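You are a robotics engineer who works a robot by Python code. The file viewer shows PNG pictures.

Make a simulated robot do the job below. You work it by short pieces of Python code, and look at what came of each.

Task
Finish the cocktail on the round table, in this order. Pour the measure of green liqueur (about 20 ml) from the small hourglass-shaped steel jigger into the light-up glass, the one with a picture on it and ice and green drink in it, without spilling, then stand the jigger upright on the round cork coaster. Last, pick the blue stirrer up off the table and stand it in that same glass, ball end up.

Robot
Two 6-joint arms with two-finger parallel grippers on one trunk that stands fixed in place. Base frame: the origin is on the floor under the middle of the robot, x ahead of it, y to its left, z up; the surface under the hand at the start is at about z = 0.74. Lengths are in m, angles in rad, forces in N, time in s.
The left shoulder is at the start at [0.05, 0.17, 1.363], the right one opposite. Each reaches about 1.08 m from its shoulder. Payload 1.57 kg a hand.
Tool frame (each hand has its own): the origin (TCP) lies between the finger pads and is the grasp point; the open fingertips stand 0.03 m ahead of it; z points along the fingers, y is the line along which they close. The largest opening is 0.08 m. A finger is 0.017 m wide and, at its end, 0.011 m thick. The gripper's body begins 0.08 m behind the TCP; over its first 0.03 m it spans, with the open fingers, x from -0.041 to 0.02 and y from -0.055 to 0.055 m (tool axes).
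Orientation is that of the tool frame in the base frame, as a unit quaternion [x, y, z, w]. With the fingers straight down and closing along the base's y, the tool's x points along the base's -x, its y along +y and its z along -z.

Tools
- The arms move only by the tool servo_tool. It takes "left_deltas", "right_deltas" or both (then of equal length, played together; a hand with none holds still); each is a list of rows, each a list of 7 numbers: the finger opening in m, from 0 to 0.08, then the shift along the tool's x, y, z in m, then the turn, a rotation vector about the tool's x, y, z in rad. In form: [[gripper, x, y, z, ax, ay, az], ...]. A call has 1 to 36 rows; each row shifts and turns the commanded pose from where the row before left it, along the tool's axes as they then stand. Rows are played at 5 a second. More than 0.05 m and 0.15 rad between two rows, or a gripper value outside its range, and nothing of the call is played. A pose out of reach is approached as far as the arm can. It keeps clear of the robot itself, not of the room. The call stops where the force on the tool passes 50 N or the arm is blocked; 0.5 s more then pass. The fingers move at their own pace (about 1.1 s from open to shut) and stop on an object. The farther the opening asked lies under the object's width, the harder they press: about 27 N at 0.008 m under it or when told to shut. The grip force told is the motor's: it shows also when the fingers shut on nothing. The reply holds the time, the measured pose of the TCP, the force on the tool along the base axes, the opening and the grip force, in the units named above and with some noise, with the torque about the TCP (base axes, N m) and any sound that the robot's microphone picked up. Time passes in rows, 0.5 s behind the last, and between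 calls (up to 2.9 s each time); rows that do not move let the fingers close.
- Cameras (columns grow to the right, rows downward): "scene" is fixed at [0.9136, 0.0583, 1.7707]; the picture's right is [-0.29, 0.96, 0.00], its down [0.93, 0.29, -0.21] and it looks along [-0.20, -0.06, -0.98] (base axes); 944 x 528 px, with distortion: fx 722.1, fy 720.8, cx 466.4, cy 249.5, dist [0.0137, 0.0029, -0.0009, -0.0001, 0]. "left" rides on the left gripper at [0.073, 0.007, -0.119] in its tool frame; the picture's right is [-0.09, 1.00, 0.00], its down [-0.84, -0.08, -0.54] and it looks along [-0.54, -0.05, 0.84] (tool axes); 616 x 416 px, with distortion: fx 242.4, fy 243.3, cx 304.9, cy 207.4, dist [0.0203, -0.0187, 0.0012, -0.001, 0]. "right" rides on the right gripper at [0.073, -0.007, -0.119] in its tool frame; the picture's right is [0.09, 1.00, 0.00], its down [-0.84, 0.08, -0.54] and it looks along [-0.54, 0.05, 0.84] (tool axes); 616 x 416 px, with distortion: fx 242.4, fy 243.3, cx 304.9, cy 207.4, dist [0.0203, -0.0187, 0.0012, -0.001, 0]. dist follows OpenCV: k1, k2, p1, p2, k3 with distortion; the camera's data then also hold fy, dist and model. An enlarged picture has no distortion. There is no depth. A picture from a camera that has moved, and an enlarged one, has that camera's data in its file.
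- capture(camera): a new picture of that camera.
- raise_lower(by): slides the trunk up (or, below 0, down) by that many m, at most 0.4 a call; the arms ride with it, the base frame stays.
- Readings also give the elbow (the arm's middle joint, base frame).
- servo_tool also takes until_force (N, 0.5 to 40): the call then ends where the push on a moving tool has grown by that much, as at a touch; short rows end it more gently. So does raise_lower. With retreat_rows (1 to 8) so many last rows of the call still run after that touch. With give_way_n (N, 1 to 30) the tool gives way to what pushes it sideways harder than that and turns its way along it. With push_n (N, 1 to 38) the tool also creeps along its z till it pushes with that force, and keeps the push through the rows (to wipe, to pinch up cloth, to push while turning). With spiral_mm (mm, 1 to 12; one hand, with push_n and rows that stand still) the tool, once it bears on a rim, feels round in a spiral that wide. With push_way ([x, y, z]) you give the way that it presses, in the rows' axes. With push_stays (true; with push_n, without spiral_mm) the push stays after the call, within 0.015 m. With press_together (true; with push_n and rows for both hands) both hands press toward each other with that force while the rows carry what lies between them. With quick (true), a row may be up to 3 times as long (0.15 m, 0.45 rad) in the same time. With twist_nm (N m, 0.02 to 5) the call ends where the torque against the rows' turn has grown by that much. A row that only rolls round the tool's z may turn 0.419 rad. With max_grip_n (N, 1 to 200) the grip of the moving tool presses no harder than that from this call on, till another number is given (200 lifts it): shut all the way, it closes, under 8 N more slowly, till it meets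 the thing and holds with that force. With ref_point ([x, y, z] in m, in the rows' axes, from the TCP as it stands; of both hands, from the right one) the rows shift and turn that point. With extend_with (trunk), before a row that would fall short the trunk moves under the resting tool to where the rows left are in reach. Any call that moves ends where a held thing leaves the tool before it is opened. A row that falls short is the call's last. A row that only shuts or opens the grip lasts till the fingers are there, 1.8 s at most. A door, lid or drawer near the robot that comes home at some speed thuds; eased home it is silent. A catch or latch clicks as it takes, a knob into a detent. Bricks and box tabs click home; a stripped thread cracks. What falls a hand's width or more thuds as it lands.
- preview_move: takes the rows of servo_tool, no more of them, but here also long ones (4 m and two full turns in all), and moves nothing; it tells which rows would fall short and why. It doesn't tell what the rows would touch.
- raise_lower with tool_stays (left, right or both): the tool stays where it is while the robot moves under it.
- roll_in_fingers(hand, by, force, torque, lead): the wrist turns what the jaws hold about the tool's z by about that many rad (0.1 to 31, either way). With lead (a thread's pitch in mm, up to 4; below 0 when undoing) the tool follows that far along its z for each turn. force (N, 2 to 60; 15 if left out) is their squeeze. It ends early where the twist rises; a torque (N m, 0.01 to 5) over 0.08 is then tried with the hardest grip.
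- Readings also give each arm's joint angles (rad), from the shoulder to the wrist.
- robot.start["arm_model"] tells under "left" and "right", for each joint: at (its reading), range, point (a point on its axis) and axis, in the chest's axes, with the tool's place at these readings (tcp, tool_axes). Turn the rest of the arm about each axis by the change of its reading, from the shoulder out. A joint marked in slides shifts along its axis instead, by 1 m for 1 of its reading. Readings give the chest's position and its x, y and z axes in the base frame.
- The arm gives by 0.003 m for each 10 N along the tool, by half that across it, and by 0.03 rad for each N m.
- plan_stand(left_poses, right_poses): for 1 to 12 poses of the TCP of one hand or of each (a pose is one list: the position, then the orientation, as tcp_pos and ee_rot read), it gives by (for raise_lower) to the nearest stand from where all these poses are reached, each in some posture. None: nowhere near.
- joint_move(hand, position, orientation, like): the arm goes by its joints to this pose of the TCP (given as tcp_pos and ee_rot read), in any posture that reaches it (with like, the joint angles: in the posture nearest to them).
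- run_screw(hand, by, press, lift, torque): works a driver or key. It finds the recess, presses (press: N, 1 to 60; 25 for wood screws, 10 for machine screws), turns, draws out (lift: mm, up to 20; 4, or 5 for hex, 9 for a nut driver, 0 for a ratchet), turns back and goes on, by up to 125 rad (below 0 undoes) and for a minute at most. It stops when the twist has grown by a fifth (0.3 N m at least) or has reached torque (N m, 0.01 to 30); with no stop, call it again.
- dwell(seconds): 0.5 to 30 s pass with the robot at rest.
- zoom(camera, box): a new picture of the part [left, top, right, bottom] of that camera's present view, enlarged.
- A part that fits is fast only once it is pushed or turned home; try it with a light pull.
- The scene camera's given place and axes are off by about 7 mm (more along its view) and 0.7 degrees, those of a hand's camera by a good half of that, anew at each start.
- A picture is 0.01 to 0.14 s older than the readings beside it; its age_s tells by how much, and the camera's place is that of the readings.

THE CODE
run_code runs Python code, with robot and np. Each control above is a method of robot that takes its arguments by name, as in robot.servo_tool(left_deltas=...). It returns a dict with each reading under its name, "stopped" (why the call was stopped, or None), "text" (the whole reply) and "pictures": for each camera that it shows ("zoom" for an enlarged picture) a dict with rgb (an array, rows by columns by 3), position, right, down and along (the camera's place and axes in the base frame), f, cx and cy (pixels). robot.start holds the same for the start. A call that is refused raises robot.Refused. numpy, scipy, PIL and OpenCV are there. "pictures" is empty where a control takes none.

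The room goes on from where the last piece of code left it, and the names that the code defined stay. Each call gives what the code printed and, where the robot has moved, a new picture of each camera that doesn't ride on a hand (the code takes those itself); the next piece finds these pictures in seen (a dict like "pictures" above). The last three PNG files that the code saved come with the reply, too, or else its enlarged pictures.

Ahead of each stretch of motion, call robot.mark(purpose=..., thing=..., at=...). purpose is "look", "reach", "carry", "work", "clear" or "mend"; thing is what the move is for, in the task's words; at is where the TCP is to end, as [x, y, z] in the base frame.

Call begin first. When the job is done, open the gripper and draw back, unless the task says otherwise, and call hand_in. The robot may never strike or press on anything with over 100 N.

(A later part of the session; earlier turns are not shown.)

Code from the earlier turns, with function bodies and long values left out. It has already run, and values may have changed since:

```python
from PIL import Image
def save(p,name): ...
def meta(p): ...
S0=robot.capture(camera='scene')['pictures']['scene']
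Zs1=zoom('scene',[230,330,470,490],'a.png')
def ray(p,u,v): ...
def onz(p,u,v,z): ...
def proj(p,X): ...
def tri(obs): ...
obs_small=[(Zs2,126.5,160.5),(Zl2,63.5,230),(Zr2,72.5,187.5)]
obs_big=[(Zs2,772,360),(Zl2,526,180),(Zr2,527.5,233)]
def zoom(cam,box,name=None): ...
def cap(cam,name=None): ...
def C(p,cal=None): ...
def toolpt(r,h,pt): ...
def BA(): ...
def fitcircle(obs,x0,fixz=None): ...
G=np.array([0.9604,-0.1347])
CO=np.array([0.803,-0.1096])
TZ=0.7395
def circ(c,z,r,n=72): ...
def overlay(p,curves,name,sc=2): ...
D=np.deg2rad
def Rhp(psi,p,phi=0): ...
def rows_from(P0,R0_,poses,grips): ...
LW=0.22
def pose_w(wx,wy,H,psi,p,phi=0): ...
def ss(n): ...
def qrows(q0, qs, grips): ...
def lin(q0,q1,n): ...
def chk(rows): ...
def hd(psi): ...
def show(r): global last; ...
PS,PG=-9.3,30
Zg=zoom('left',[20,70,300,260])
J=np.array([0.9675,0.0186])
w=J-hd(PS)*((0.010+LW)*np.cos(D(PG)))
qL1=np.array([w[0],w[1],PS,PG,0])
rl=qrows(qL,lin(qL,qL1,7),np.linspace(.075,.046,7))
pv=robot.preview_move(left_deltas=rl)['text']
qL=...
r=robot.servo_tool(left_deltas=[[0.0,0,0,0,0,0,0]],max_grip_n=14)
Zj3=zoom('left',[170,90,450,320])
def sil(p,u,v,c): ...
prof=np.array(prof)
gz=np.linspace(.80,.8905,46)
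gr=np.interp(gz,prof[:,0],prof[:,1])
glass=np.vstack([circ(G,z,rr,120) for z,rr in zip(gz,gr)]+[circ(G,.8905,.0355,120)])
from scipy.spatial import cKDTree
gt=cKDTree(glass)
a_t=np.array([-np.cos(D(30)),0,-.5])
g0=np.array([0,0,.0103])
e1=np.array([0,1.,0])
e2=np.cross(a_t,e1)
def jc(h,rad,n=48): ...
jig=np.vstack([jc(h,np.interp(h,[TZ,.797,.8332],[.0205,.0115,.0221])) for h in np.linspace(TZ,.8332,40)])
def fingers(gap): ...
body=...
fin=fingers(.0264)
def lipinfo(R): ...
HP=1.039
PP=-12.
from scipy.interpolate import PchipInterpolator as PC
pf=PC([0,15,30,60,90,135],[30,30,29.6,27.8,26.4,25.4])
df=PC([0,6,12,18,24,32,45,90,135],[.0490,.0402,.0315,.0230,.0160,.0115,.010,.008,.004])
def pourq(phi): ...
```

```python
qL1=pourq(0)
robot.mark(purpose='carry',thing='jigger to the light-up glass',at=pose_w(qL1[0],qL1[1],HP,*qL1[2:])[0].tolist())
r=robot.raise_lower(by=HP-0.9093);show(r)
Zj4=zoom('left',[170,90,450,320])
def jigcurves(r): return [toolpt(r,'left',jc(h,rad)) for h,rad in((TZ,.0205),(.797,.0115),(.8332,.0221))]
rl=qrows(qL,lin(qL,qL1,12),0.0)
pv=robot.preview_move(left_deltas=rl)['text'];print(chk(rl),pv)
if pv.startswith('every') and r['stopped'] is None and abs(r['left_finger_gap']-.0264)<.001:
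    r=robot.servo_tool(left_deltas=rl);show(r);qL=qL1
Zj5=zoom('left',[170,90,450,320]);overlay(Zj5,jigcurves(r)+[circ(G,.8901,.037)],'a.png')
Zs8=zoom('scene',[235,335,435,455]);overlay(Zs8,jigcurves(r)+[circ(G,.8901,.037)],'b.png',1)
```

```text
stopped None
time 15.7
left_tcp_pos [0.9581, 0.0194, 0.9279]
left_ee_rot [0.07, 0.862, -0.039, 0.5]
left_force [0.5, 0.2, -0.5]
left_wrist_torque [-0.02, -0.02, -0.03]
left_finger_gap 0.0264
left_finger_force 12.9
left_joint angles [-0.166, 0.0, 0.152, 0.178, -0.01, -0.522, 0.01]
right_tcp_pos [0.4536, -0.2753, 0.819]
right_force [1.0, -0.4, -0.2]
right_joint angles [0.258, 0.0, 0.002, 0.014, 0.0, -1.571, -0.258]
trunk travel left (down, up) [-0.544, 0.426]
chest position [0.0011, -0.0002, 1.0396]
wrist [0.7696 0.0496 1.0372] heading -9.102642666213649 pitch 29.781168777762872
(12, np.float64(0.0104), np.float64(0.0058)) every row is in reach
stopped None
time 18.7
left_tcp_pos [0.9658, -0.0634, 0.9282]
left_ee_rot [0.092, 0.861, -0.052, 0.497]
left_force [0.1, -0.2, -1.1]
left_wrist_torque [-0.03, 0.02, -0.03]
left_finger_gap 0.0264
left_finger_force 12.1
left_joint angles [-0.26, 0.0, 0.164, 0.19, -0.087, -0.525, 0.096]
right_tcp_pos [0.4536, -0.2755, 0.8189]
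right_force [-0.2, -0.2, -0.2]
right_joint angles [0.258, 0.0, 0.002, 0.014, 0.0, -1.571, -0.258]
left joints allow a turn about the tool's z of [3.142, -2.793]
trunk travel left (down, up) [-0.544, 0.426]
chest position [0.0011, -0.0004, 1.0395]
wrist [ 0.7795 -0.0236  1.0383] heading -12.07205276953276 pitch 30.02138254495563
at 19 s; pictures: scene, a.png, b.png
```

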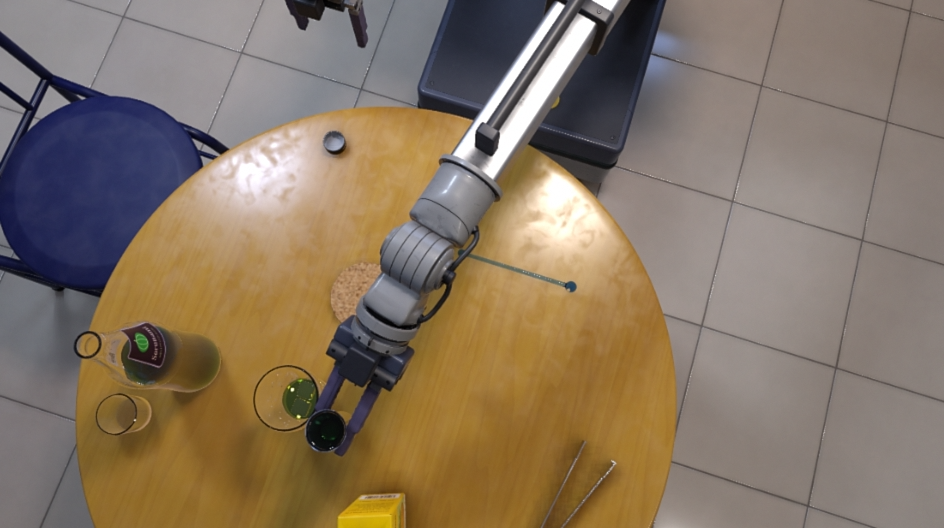

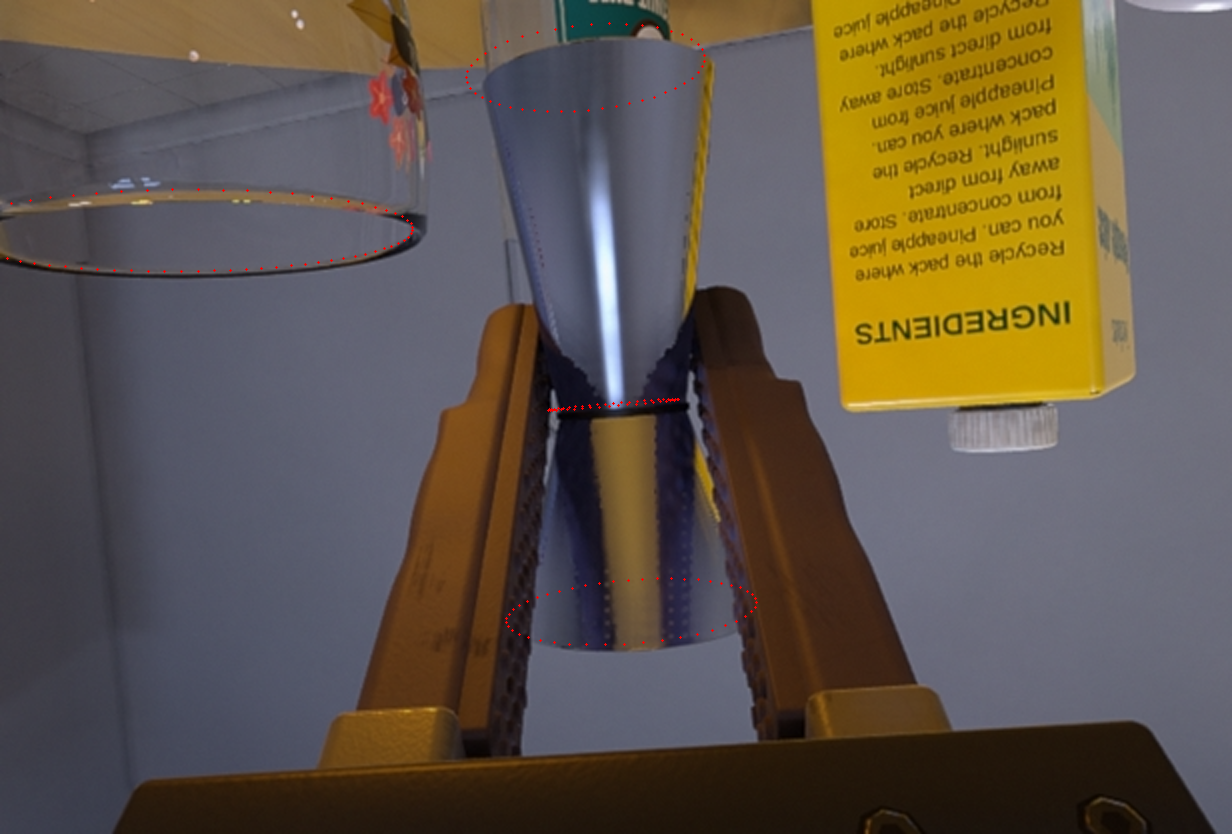

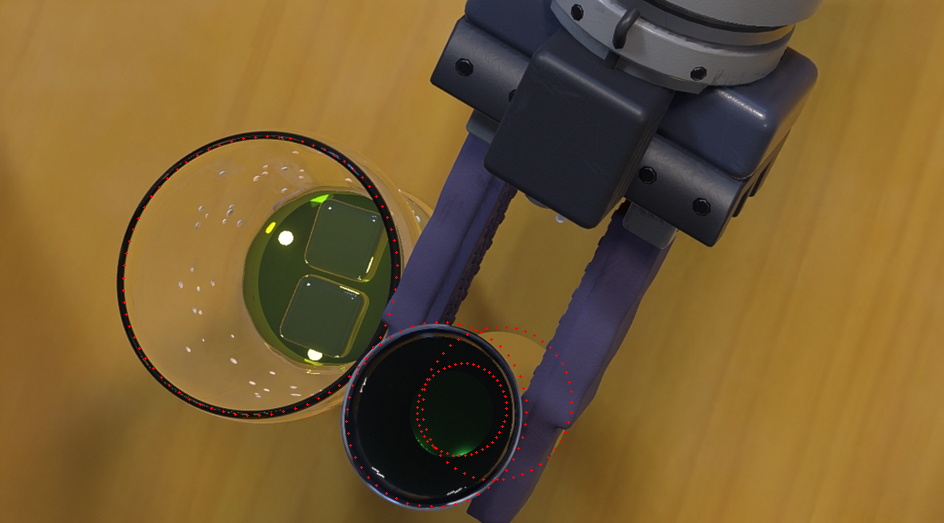

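```python
steps=[1,2.5,4,5,5.5,5.5,5.5,5.5,5.5,5.5,5.5,5.5,5.5,5.5,6,6,6.5,7,7,7,7,7,6,4,2.5,1]
phis=np.cumsum(steps);print(phis)
qs=[pourq(min(p,135)) for p in phis];qs+=[qs[-1]]*5
rl=qrows(qL,qs,0.0)
pv=robot.preview_move(left_deltas=rl)['text'];print(chk(rl),pv)
if pv.startswith('every'):
    robot.mark(purpose='work',thing='pour the green liqueur into the light-up glass',at=pose_w(*qs[-1][:2],HP,*qs[-1][2:])[0].tolist())
    r=robot.servo_tool(left_deltas=rl);show(r);qL=qs[-1]
    L3=cap('left','a.png')
    Zs9=zoom('scene',[215,335,435,465],'b.png')
    Zj6=zoom('left',[130,120,400,320],'c.png')
```

```text
[  1.    3.5   7.5  12.5  18.   23.5  29.   34.5  40.   45.5  51.   56.5
  62.   67.5  73.5  79.5  86.   93.  100.  107.  114.  121.  127.  131.
 133.5 134.5]
(31, np.float64(0.0052), np.float64(0.1222)) every row is in reach
stopped None
time 25.3
left_tcp_pos [0.9796, -0.1176, 0.9444]
left_ee_rot [0.809, 0.243, 0.47, 0.256]
left_force [-0.1, 0.0, -0.2]
left_mean force [0.02, -0.24, -0.52]
left_wrist_torque [0.0, 0.02, -0.03]
left_finger_gap 0.0263
left_finger_force 13.0
left_joint angles [-0.323, 0.0, 0.175, 0.199, -0.234, -0.454, -2.091]
right_tcp_pos [0.4536, -0.2755, 0.8189]
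right_force [0.5, -0.4, 0.7]
right_mean force [-0.13, 0.0, -0.07]
right_joint angles [0.258, 0.0, 0.002, 0.014, 0.0, -1.571, -0.258]
left joints allow a turn about the tool's z of [0.873, -5.061]
trunk travel left (down, up) [-0.544, 0.426]
chest position [0.0011, -0.0004, 1.0395]
wrist [ 0.7849 -0.0767  1.0384] heading -11.857549036273697 pitch 25.28419912429856
at 25 s; pictures: scene, a.png, b.png, c.png
```

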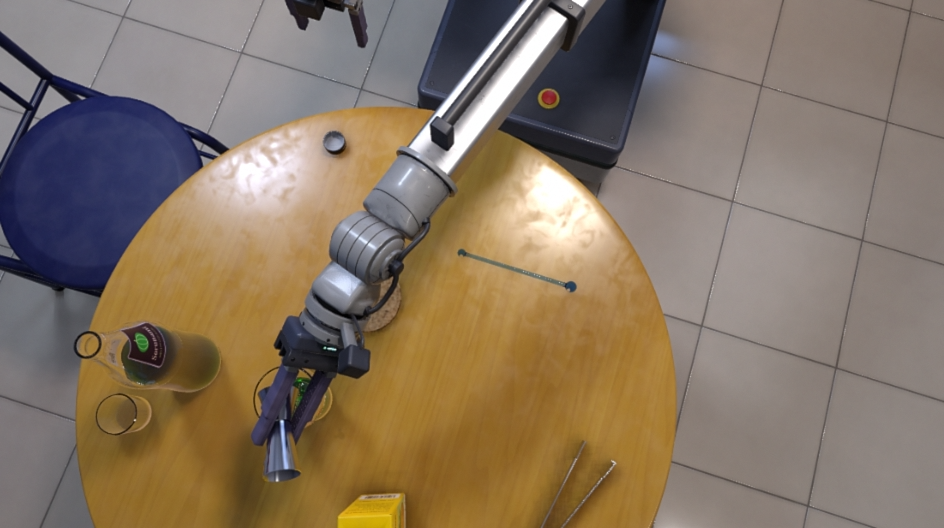

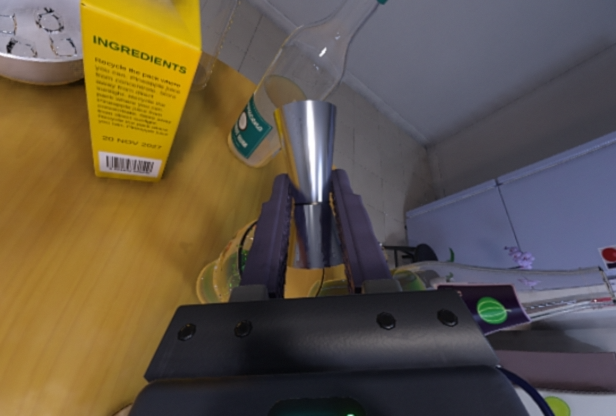

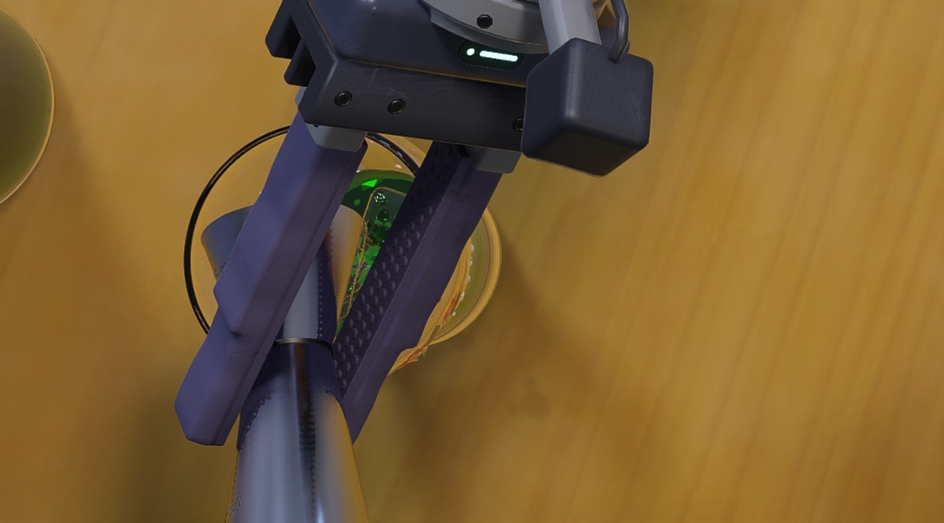

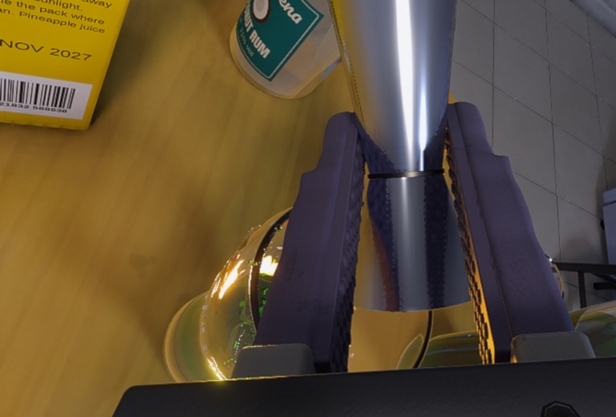

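```python
X=onz(C(Zs9),528,403,.741);print(X,onz(C(Zj6),145,265,.741),proj(C(S0),X),proj(C(Zs1),X))
Zs10=zoom('scene',[230,330,470,490])
Image.fromarray(np.vstack([Zs1['rgb'],Zs10['rgb']])).save('a.png')
Zj7=zoom('left',[140,205,244,275],'b.png')
Zs11=zoom('scene',[260,380,418,468],'c.png')
```

```text
[ 0.9943 -0.0818  0.741 ] [ 0.9921 -0.0841  0.741 ] [[339.1067 435.2334]] [[436.1898 344.0646]]
at 25 s; pictures: a.png, b.png, c.png
```

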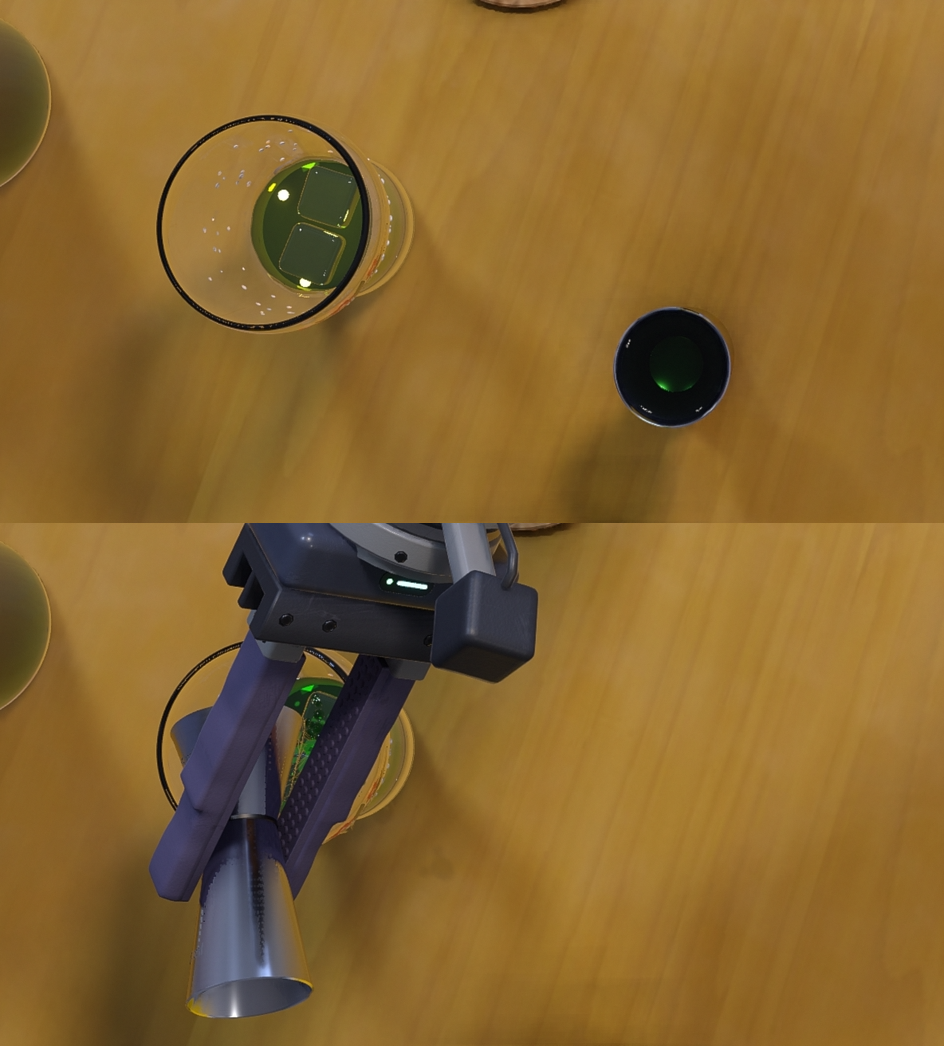

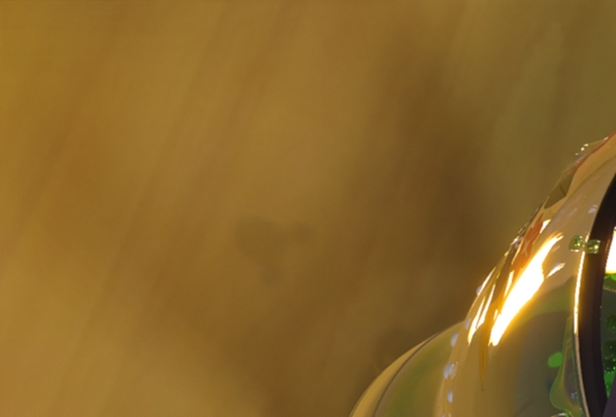

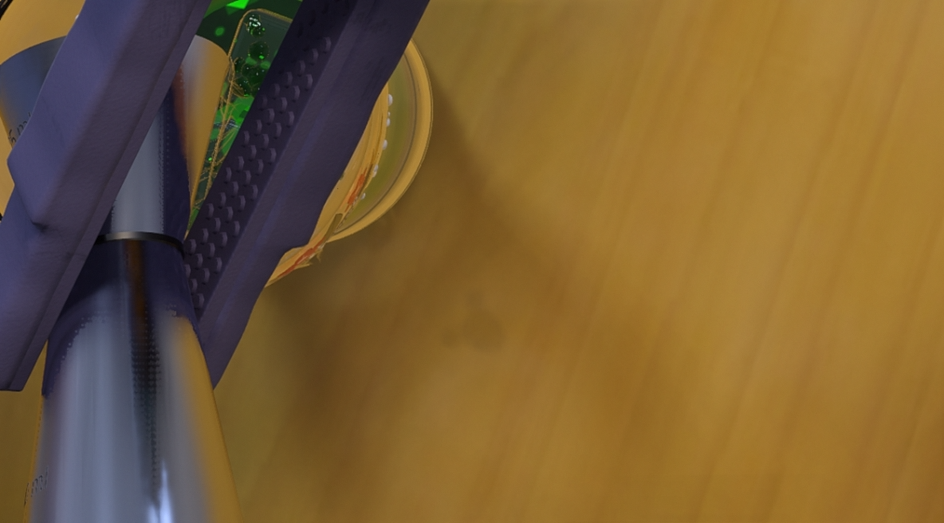

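```python
PC_=-18.
w=CO-hd(PC_)*((0.0103+LW)*np.cos(D(30)));qC=np.array([w[0],w[1],PC_,30,0])
steps=np.array([3,6]+[8.3]*13+[7,5,3.6,2]);phis=134.5-np.cumsum(steps)*134.5/steps.sum()
N=30;k0=12;qs=[];q00=pourq(0)
for i in range(N):
    q=pourq(max(phis[i],0)) if i<len(phis) else q00.copy()
    t=np.clip((i+1-k0)/(N-k0),0,1);s=t*t*(3-2*t)
    d=qC-q00;c1=np.array([-.01,.03,0,0,0]);c2=np.array([-.09,.02,-3,0,0])
    qs.append(q+3*(1-s)**2*s*c1+3*(1-s)*s*s*c2+s**3*d)
cl=[]
for q in qs:
    P,R=pose_w(q[0],q[1],HP-.0007,*q[2:]);cl.append(min(gt.query(P+R.apply(m))[0].min() for m in(jig,fin,body)))
print(np.array(cl))
rl=qrows(qL,qs,0.0)
pv=robot.preview_move(left_deltas=rl)['text'];print(chk(rl),pv)
if pv.startswith('every') and min(cl)>.007:
    robot.mark(purpose='carry',thing='jigger to the cork coaster',at=[*pose_w(*qC[:2],.9143,*qC[2:])[0]])
    r=robot.servo_tool(left_deltas=rl);show(r);qL=qs[-1]
    Zj8=zoom('left',[170,90,450,320]);overlay(Zj8,jigcurves(r),'a.png',1)
    if r['stopped'] is None:
        r=robot.raise_lower(by=-0.114);show(r)
        L4=cap('left');Zj9=zoom('left',[170,60,500,360]);overlay(Zj9,jigcurves(r)+[circ(CO,.745,.05)],'b.png')
        Zs12=zoom('scene',[220,240,480,450],'c.png')
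```

```text
[0.0214 0.0208 0.0201 0.0195 0.0189 0.0184 0.0178 0.0172 0.0166 0.015
 0.0119 0.0083 0.007  0.0079 0.01   0.0149 0.0195 0.0225 0.0246 0.0269
 0.0304 0.0359 0.0435 0.053  0.0636 0.0743 0.0841 0.092  0.0973 0.0992]
(30, np.float64(0.0187), np.float64(0.1452)) every row is in reach
stopped None
time 31.8
left_tcp_pos [0.7918, -0.1078, 0.9289]
left_ee_rot [0.135, 0.854, -0.077, 0.496]
left_force [0.1, 0.2, -1.3]
left_wrist_torque [0.04, 0.01, 0.0]
left_finger_gap 0.0263
left_finger_force 12.7
left_joint angles [-0.37, 0.0, 0.091, 0.112, -0.103, -0.524, 0.117]
right_tcp_pos [0.4533, -0.2755, 0.8191]
right_force [0.0, 0.2, -1.2]
right_joint angles [0.258, 0.0, 0.002, 0.014, 0.0, -1.571, -0.258]
left joints allow a turn about the tool's z of [3.142, -2.793]
trunk travel left (down, up) [-0.544, 0.426]
chest position [0.0008, -0.0004, 1.0395]
wrist [ 0.6099 -0.0494  1.038 ] heading -17.807231126591258 pitch 29.72587315475546
stopped None
time 33.4
left_tcp_pos [0.7923, -0.1068, 0.8151]
left_ee_rot [0.135, 0.855, -0.077, 0.495]
left_force [-0.8, -0.7, -0.8]
left_wrist_torque [-0.03, 0.01, 0.01]
left_finger_gap 0.0263
left_finger_force 12.7
left_joint angles [-0.37, 0.0, 0.091, 0.112, -0.103, -0.524, 0.117]
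right_tcp_pos [0.4514, -0.2755, 0.7034]
right_force [-0.6, -0.3, -1.1]
right_joint angles [0.258, 0.0, 0.002, 0.014, 0.0, -1.571, -0.258]
trunk travel left (down, up) [-0.43, 0.54]
chest position [0.0003, -0.0002, 0.9236]
wrist [ 0.6107 -0.0484  0.9247] heading -17.814441175088067 pitch 29.88061209884086
at 33 s; pictures: scene, a.png, b.png, c.png
```

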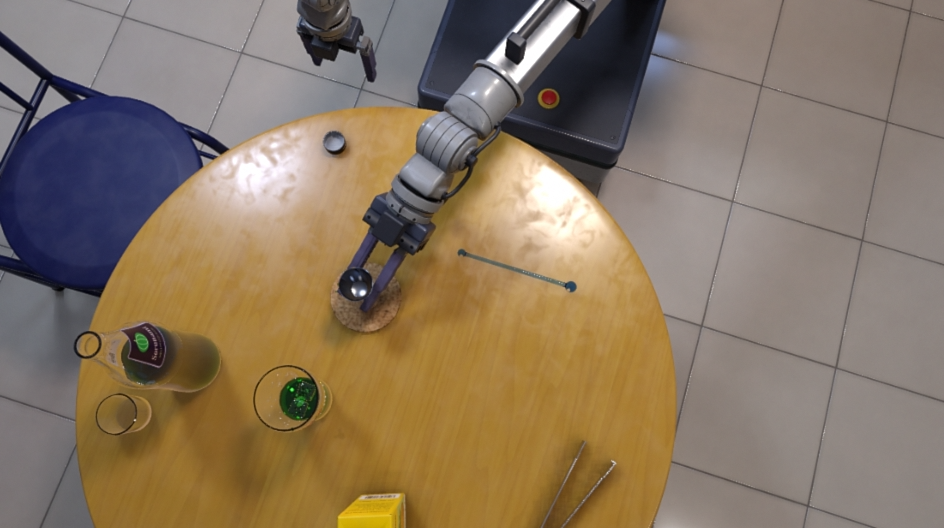

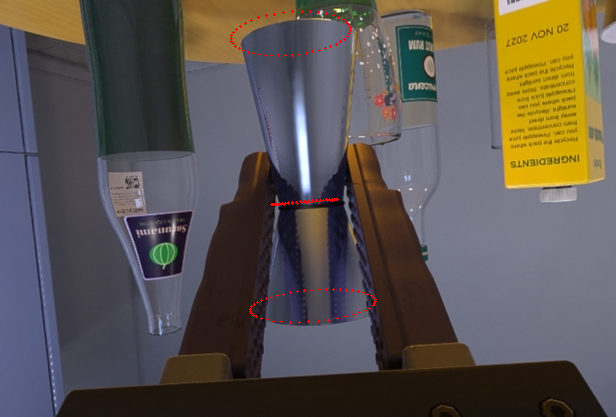

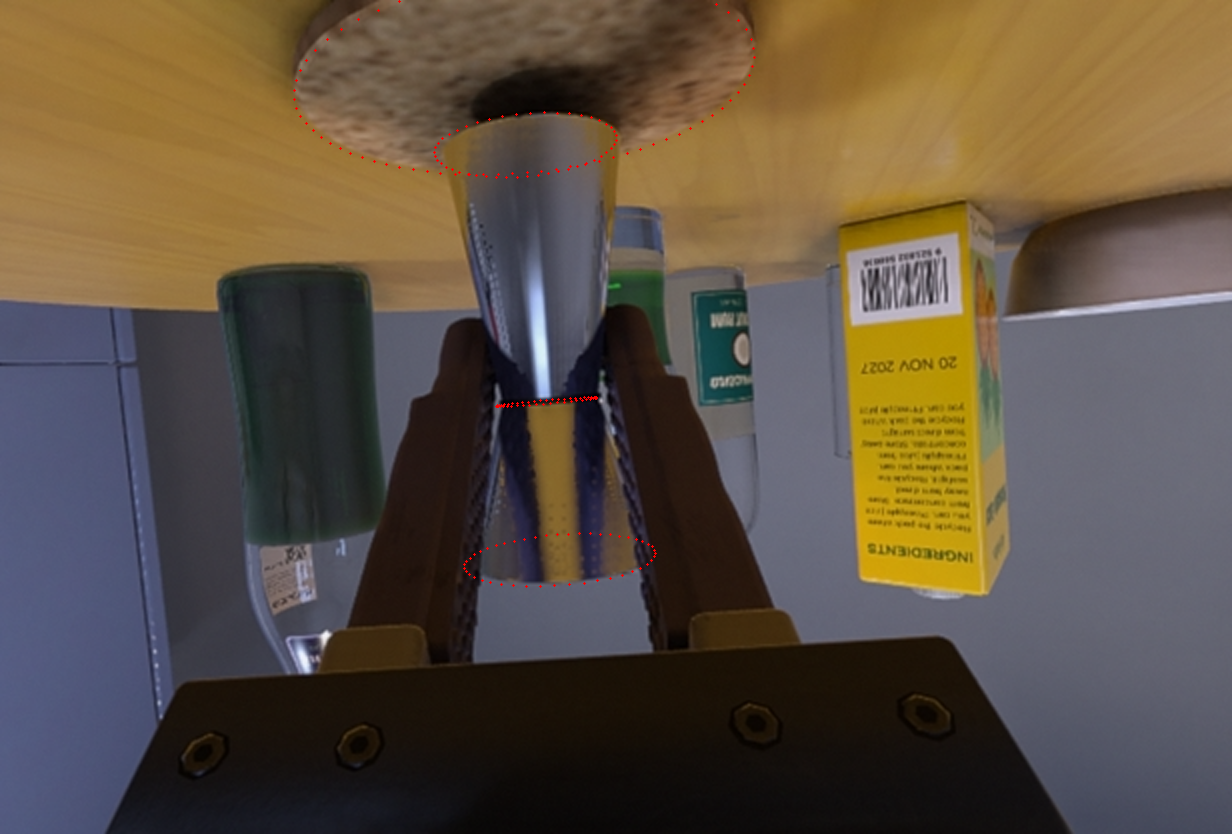

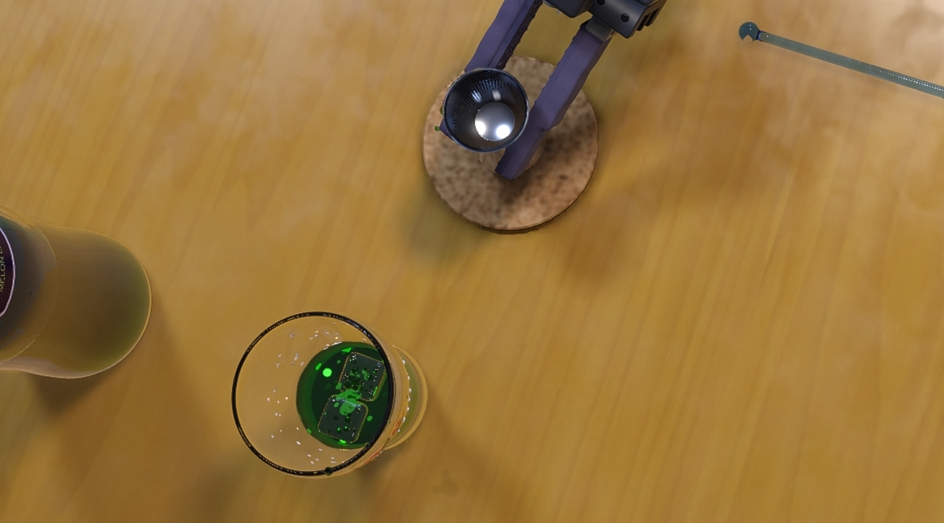

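```python
r=robot.raise_lower(by=-0.0118,until_force=2.5);show(r);print(r['text'][:300])
Zj10=zoom('left',[170,70,450,260],'a.png')
Zs13=zoom('scene',[280,245,438,333],'b.png')
Zs14=zoom('scene',[220,355,378,443],'c.png')
```

```text
stopped the force on the tool changed by as much as was asked; the commanded pose is now the measured one
time 35.0
left_tcp_pos [0.7932, -0.1066, 0.8044]
left_ee_rot [0.135, 0.855, -0.077, 0.495]
left_force [0.0, 1.0, 1.2]
left_wrist_torque [-0.01, -0.03, 0.02]
left_finger_gap 0.0263
left_finger_force 12.7
left_joint angles [-0.37, 0.0, 0.091, 0.112, -0.103, -0.524, 0.117]
right_tcp_pos [0.4517, -0.2763, 0.6938]
right_force [-1.3, 0.2, -0.9]
right_joint angles [0.258, 0.0, 0.002, 0.014, 0.0, -1.571, -0.258]
trunk travel left (down, up) [-0.42, 0.55]
chest position [0.0001, -0.0008, 0.9125]
wrist [ 0.6116 -0.0482  0.914 ] heading -17.814441175088067 pitch 29.88061209884086
time: 35.0
left_tcp_pos: [0.7932, -0.1066, 0.8044]
left_ee_rot: [0.135, 0.855, -0.077, 0.495]
left_force: [0.0, 1.0, 1.2]
left_wrist_torque: [-0.01, -0.03, 0.02]
left_finger_gap: 0.0263
left_finger_force: 12.7
left_joint angles: [-0.37, 0.0, 0.091, 0.112, -0.103, -0.524, 0.117]
left_elbow: [0.5204,
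at 35 s; pictures: scene, a.png, b.png, c.png
```

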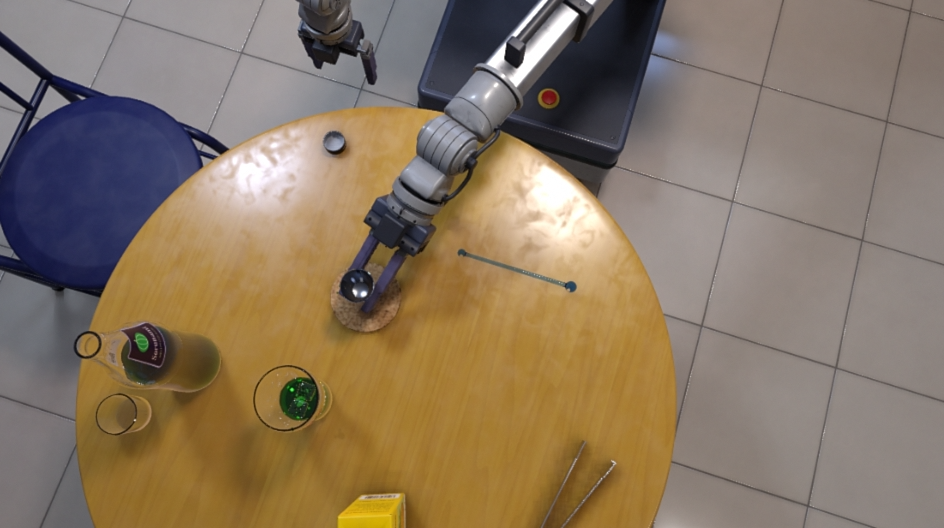

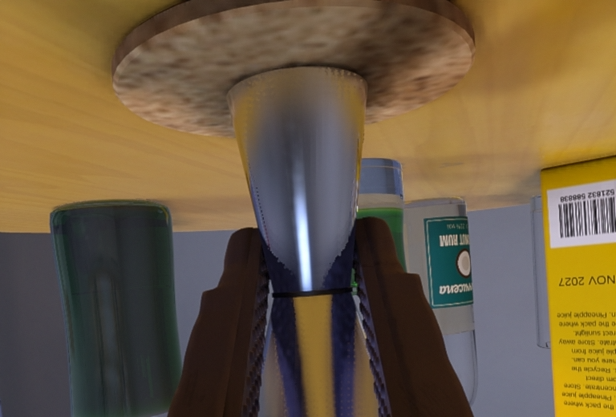

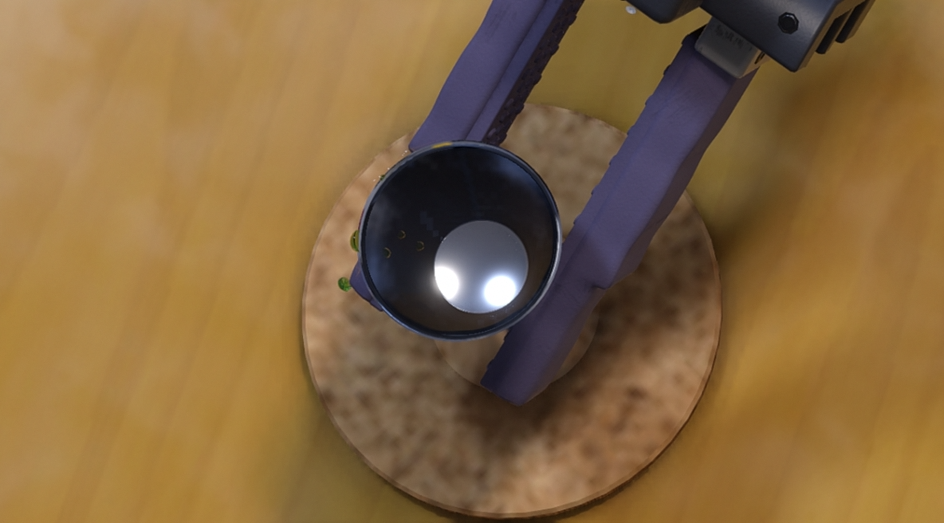

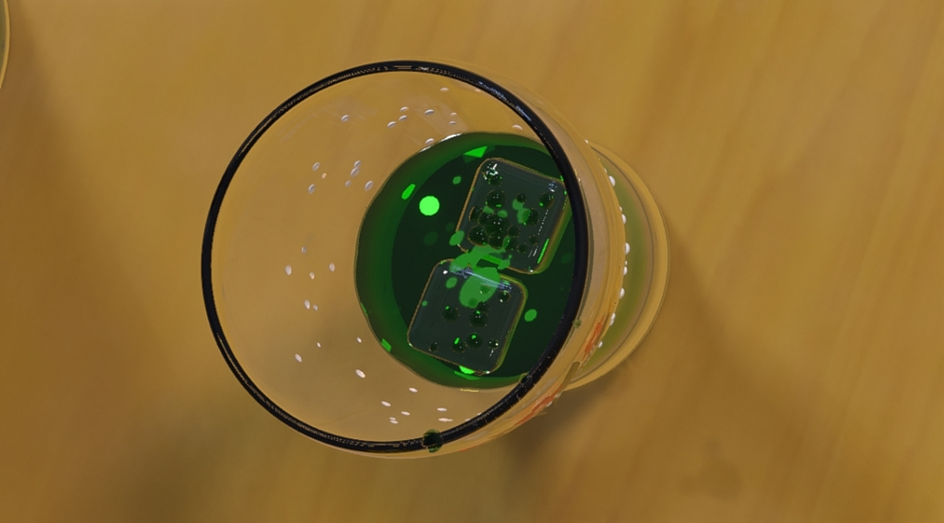

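```python
robot.mark(purpose='clear',thing='jigger',at=[0.793,-0.107,0.915])
r=robot.servo_tool(left_deltas=[[0.072,0,0,0,0,0,0]]);show(r)
assert r['left_finger_gap']>.066
r=robot.raise_lower(by=0.111);show(r)
L5=cap('left','a.png');u,v=proj(C(L5),[*G,.815])[0];Zg2=zoom('left',[u-140,max(v-95,0),u+140,max(v-95,0)+190],'b.png')
jigW=np.vstack([circ(CO,h+.005,np.interp(h,[TZ,.797,.8332],[.0205,.0115,.0221])) for h in np.linspace(TZ,.8332,30)]);jt=cKDTree(jigW)
qL=np.array([0.6112,-0.0484,-17.85,29.95,0]);H=1.025
qS=np.array([0.701,0.1425,-90,90,0])
N=16;qs=lin(qL,qS,N);gs=np.interp(np.arange(N),[0,4,N-2],[.072,.072,.03])
print([round(min(jt.query(P+R.apply(m))[0].min() for m in(fingers(g),body)),3) for (P,R),g in zip([pose_w(*q[:2],H,*q[2:]) for q in qs],gs)])
rl=qrows(qL,qs,gs);print(chk(rl),robot.preview_move(left_deltas=rl)['text'])
```

```text
stopped None
time 35.9
left_tcp_pos [0.7932, -0.1065, 0.8043]
left_ee_rot [0.135, 0.855, -0.076, 0.496]
left_force [-0.5, 0.1, 1.4]
left_mean force [-0.02, -0.18, 0.4]
left_wrist_torque [0.0, 0.0, -0.03]
left_finger_gap 0.0716
left_finger_force 0.0
left_joint angles [-0.37, 0.0, 0.091, 0.112, -0.103, -0.524, 0.115]
right_tcp_pos [0.4517, -0.2764, 0.6937]
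right_force [0.1, -0.2, -0.2]
right_mean force [0.17, 0.01, -0.1]
right_joint angles [0.258, 0.0, 0.002, 0.014, 0.0, -1.571, -0.258]
left joints allow a turn about the tool's z of [3.142, -2.793]
trunk travel left (down, up) [-0.42, 0.55]
chest position [0.0002, -0.0008, 0.9124]
wrist [ 0.6113 -0.0485  0.9136] heading -17.684064166846763 pitch 29.797770121156454
stopped None
time 37.8
left_tcp_pos [0.7935, -0.1061, 0.9156]
left_ee_rot [0.135, 0.855, -0.076, 0.496]
left_force [-0.6, 0.3, 0.2]
left_wrist_torque [-0.02, 0.0, 0.0]
left_finger_gap 0.0716
left_finger_force 0.1
left_joint angles [-0.37, 0.0, 0.091, 0.112, -0.103, -0.524, 0.115]
right_tcp_pos [0.4515, -0.2765, 0.8043]
right_force [-0.3, 0.3, -1.1]
right_joint angles [0.258, 0.0, 0.002, 0.014, 0.0, -1.571, -0.258]
trunk travel left (down, up) [-0.531, 0.439]
chest position [0.0005, -0.0005, 1.0255]
wrist [ 0.6116 -0.0481  1.0249] heading -17.684064166846763 pitch 29.797770121156454
[np.float64(0.054), np.float64(0.047), np.float64(0.036), np.float64(0.024), np.float64(0.016), np.float64(0.016), np.float64(0.036), np.float64(0.063), np.float64(0.094), np.float64(0.124), np.float64(0.137), np.float64(0.149), np.float64(0.162), np.float64(0.172), np.float64(0.179), np.float64(0.182)]
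(16, np.float64(0.0327), np.float64(0.1528)) every row is in reach
at 38 s; pictures: scene, a.png, b.png
```

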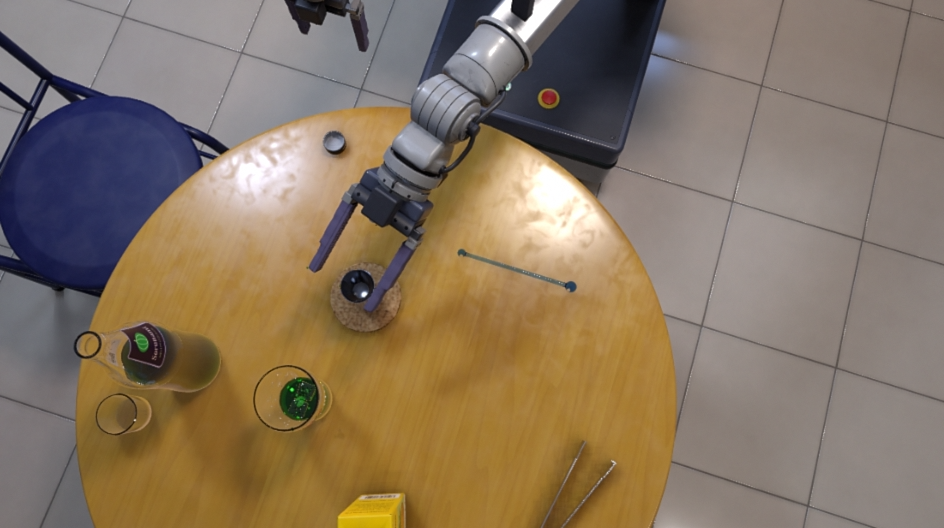

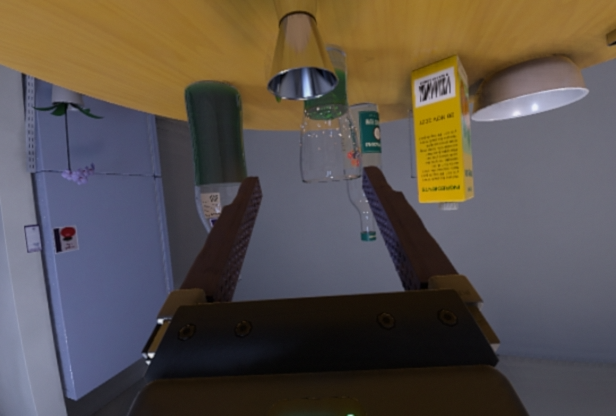

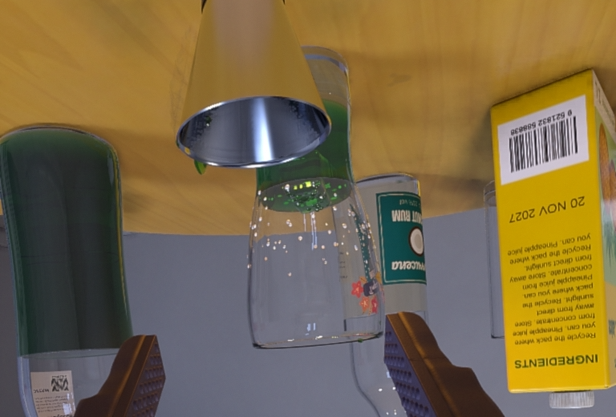

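```python
print('level now',sil(Zg2,257,193,G),sil(Zg2,353,186,G),'before',sil(Zg,489/2,364/2,G),sil(Zg,757/2,362/2,G))
def sm(t): t=np.clip(t,0,1);return t*t*(3-2*t)
N=19;qs=[]
for i in range(1,N+1):
    a,b=sm(i/16),sm((i-2)/17);qs.append(qL+(qS-qL)*np.array([a,a,b,b,b]))
gs=np.interp(np.arange(N),[0,6,N-3],[.072,.072,.03])
cl=[round(min(jt.query(P+R.apply(m))[0].min() for m in(fingers(g),body)),3) for (P,R),g in zip([pose_w(*q[:2],H,*q[2:]) for q in qs],gs)];print(min(cl))
rl=qrows(qL,qs,gs);pv=robot.preview_move(left_deltas=rl)['text'];print(chk(rl),pv)
if pv.startswith('every') and min(cl)>.025:
    robot.mark(purpose='reach',thing='blue stirrer',at=[0.701,0.1425,0.772])
    r=robot.servo_tool(left_deltas=rl);show(r);qL=qs[-1]
    L6=cap('left','a.png');Zk=zoom('left',[170,100,450,320],'b.png');Zs15=zoom('scene',[440,215,640,330],'c.png')
```

```text
level now (np.float64(0.8028647783914225), np.float64(0.0288712102070865)) (np.float64(0.805575299698361), np.float64(0.02623449088755347)) before (np.float64(0.7977855507866379), np.float64(0.028391016946131692)) (np.float64(0.7961708888949985), np.float64(0.026785593184443013))
0.013
(19, np.float64(0.0287), np.float64(0.1444)) every row is in reach
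at 38 s; pictures: scene
```

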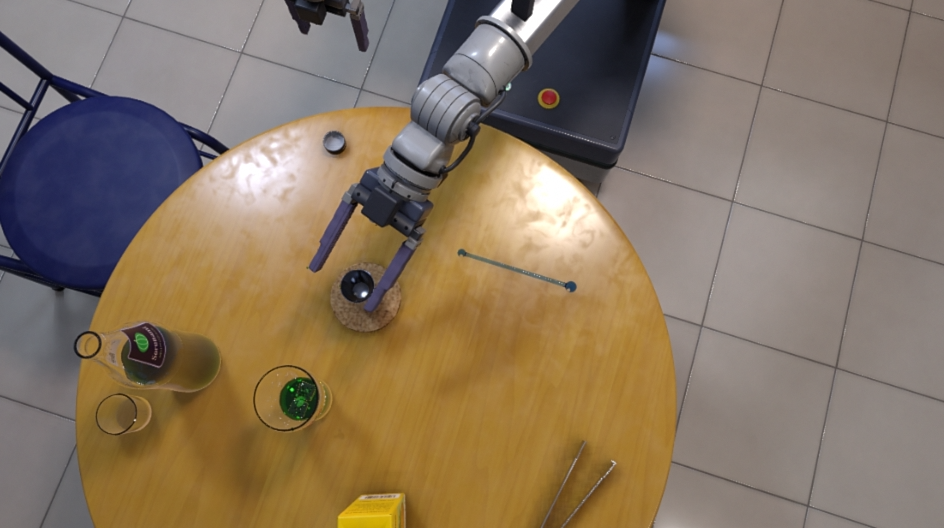

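```python
qS=np.array([0.701,0.1425,qL[2],90,90+qL[2]]);print((Rhp(*qS[2:]).inv()*Rhp(-90,90)).magnitude())
N=18;qs=[]
for i in range(1,N+1):
    a,b=sm(i/16),sm(i/18);qs.append(qL+(qS-qL)*np.array([b,a,b,b,b]))
gs=np.interp(np.arange(N),[0,2,8],[.072,.072,.03])
cl=[round(min(jt.query(P+R.apply(m))[0].min() for m in(fingers(g),fingers(.072),body)),3) for (P,R),g in zip([pose_w(*q[:2],H,*q[2:]) for q in qs],gs)];print(min(cl))
rl=qrows(qL,qs,gs);pv=robot.preview_move(left_deltas=rl)['text'];print(chk(rl),pv)
if pv.startswith('every') and min(cl)>.025:
    robot.mark(purpose='reach',thing='blue stirrer',at=[0.701,0.1425,0.772])
    r=robot.servo_tool(left_deltas=rl);show(r);qL=qs[-1]
    L6=cap('left','a.png');Zk=zoom('left',[170,80,450,320],'b.png');Zs15=zoom('scene',[440,215,640,330],'c.png')
```

```text
4.669219552271271e-16
0.008
(18, np.float64(0.0262), np.float64(0.1359)) every row is in reach
at 38 s; pictures: scene
```

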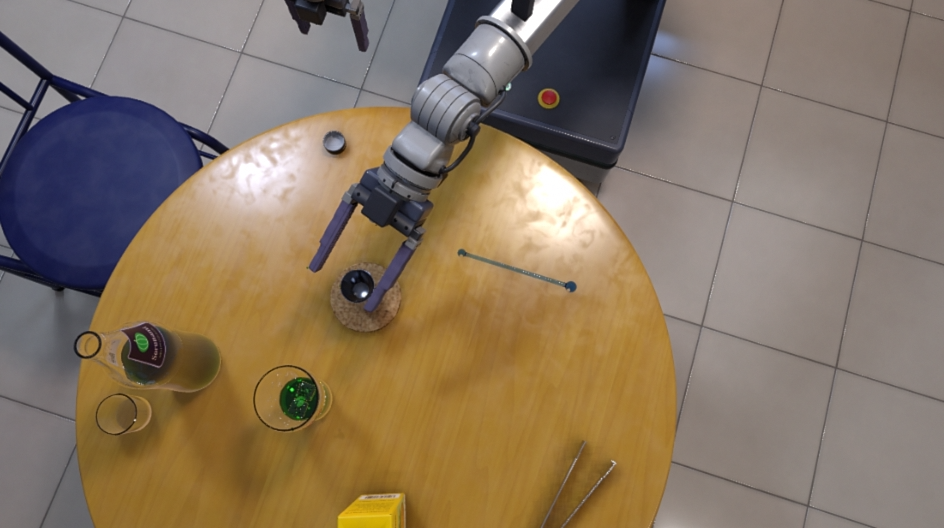

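```python
N=19;qs=[]
for i in range(1,N+1):
    a,b,c=sm(i/14),sm((i-4)/15),sm(i/19);qs.append(qL+(qS-qL)*np.array([b,a,b,b,c]))
gs=np.interp(np.arange(N),[0,2,8],[.072,.072,.03])
cl=[round(min(jt.query(P+R.apply(m))[0].min() for m in(fingers(g),fingers(.072),body)),3) for (P,R),g in zip([pose_w(*q[:2],H,*q[2:]) for q in qs],gs)];print(min(cl))
rl=qrows(qL,qs,gs);pv=robot.preview_move(left_deltas=rl)['text'];print(chk(rl),pv)
if pv.startswith('every') and min(cl)>.025:
    robot.mark(purpose='reach',thing='blue stirrer',at=[0.701,0.1425,0.772])
    r=robot.servo_tool(left_deltas=rl);show(r);qL=qs[-1]
    L6=cap('left','a.png');Zk=zoom('left',[170,80,450,320],'b.png');Zs15=zoom('scene',[440,215,640,330],'c.png')
```

```text
0.036
(19, np.float64(0.0279), np.float64(0.1421)) every row is in reach
stopped None
time 41.8
left_tcp_pos [0.7011, 0.1436, 0.8041]
left_ee_rot [0.707, 0.708, 0.003, 0.001]
left_force [-0.5, -0.3, -0.5]
left_wrist_torque [0.03, 0.02, 0.02]
left_finger_gap 0.0314
left_finger_force 0.1
left_joint angles [-0.042, 0.0, 0.117, 0.136, -0.002, -1.567, -1.527]
right_tcp_pos [0.4515, -0.2763, 0.8044]
right_force [-0.4, -0.2, 0.2]
right_joint angles [0.26, 0.0, 0.002, 0.014, 0.0, -1.571, -0.26]
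left joints allow a turn about the tool's z of [1.396, -4.538]
trunk travel left (down, up) [-0.531, 0.439]
chest position [0.0006, -0.0002, 1.0255]
wrist [0.6999 0.143  1.0241] heading 26.60554288730725 pitch 89.63783236963843
at 42 s; pictures: scene, a.png, b.png, c.png
```

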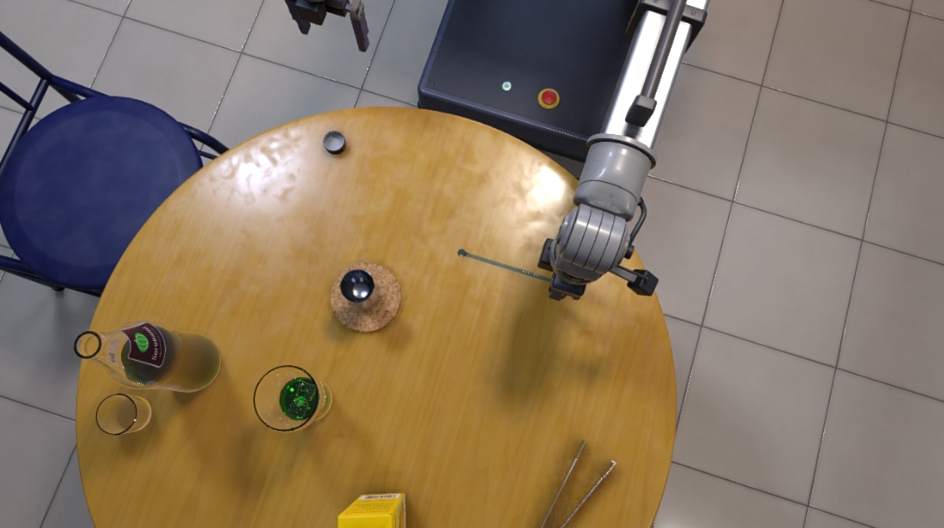

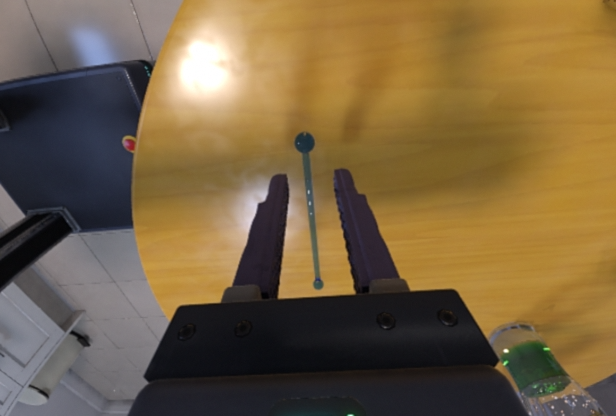

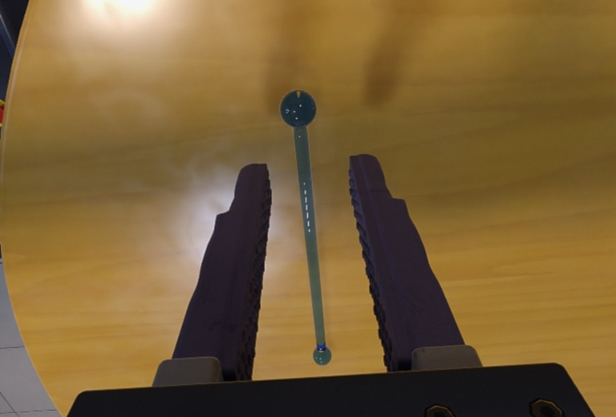

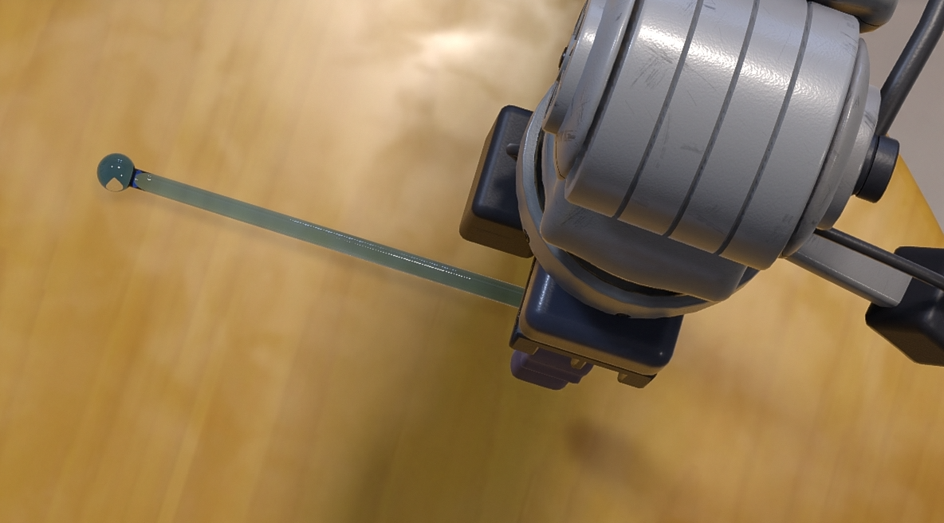

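```python
print(onz(C(Zk),297.7,108.5,.748),onz(C(Zk),322,355.5,.746))
print(tri([(C(Zk),297.7,108.5)]+[(C(p),u,v) for p,u,v in obs_big]),tri([(C(Zk),322,355.5)]+[(C(p),u,v) for p,u,v in obs_small]))
for p,u,v,n in[(Zs14,512,215,'iceA'),(Zs14,465,318,'iceB'),(Zs14,455,238,'A corner'),(Zs14,442,260,'B corner'),(Zs14,406,342,'B corner2'),(Zs14,488,157,'A corner2'),(Zs14,545,272,'A c3'),(Zs14,527,287,'B c3')]:
    print(n,onz(C(p),u,v,.806)[:2]-G)
Zs16=zoom('scene',[220,355,378,443]);overlay(Zs16,[circ(G,.8901,.037),circ(G,.805,.027)],'a.png',1)
Zg3=zoom('left',[460,310,616,416],'b.png')
```

```text
[0.7001 0.1635 0.748 ] [0.7003 0.0006 0.746 ]
(array([0.7007, 0.1635, 0.7473]), [0.0006278167809921932, 0.0002578808395303001, 0.0003087712893682344, 0.00012960378055850585]) (array([ 0.7008, -0.    ,  0.7452]), [0.0005923093961459551, 0.0003278525468401978, 0.00017554392739086078, 0.00023380870638389832])
iceA [-0.0107  0.0023]
iceB [0.013  0.0002]
A corner [-0.0024 -0.0079]
B corner [ 0.0029 -0.0089]
B corner2 [ 0.0216 -0.0102]
A corner2 [-0.0209 -0.0071]
A c3 [-0.0015  0.0133]
B c3 [0.0027 0.0107]
at 42 s; pictures: a.png, b.png
```

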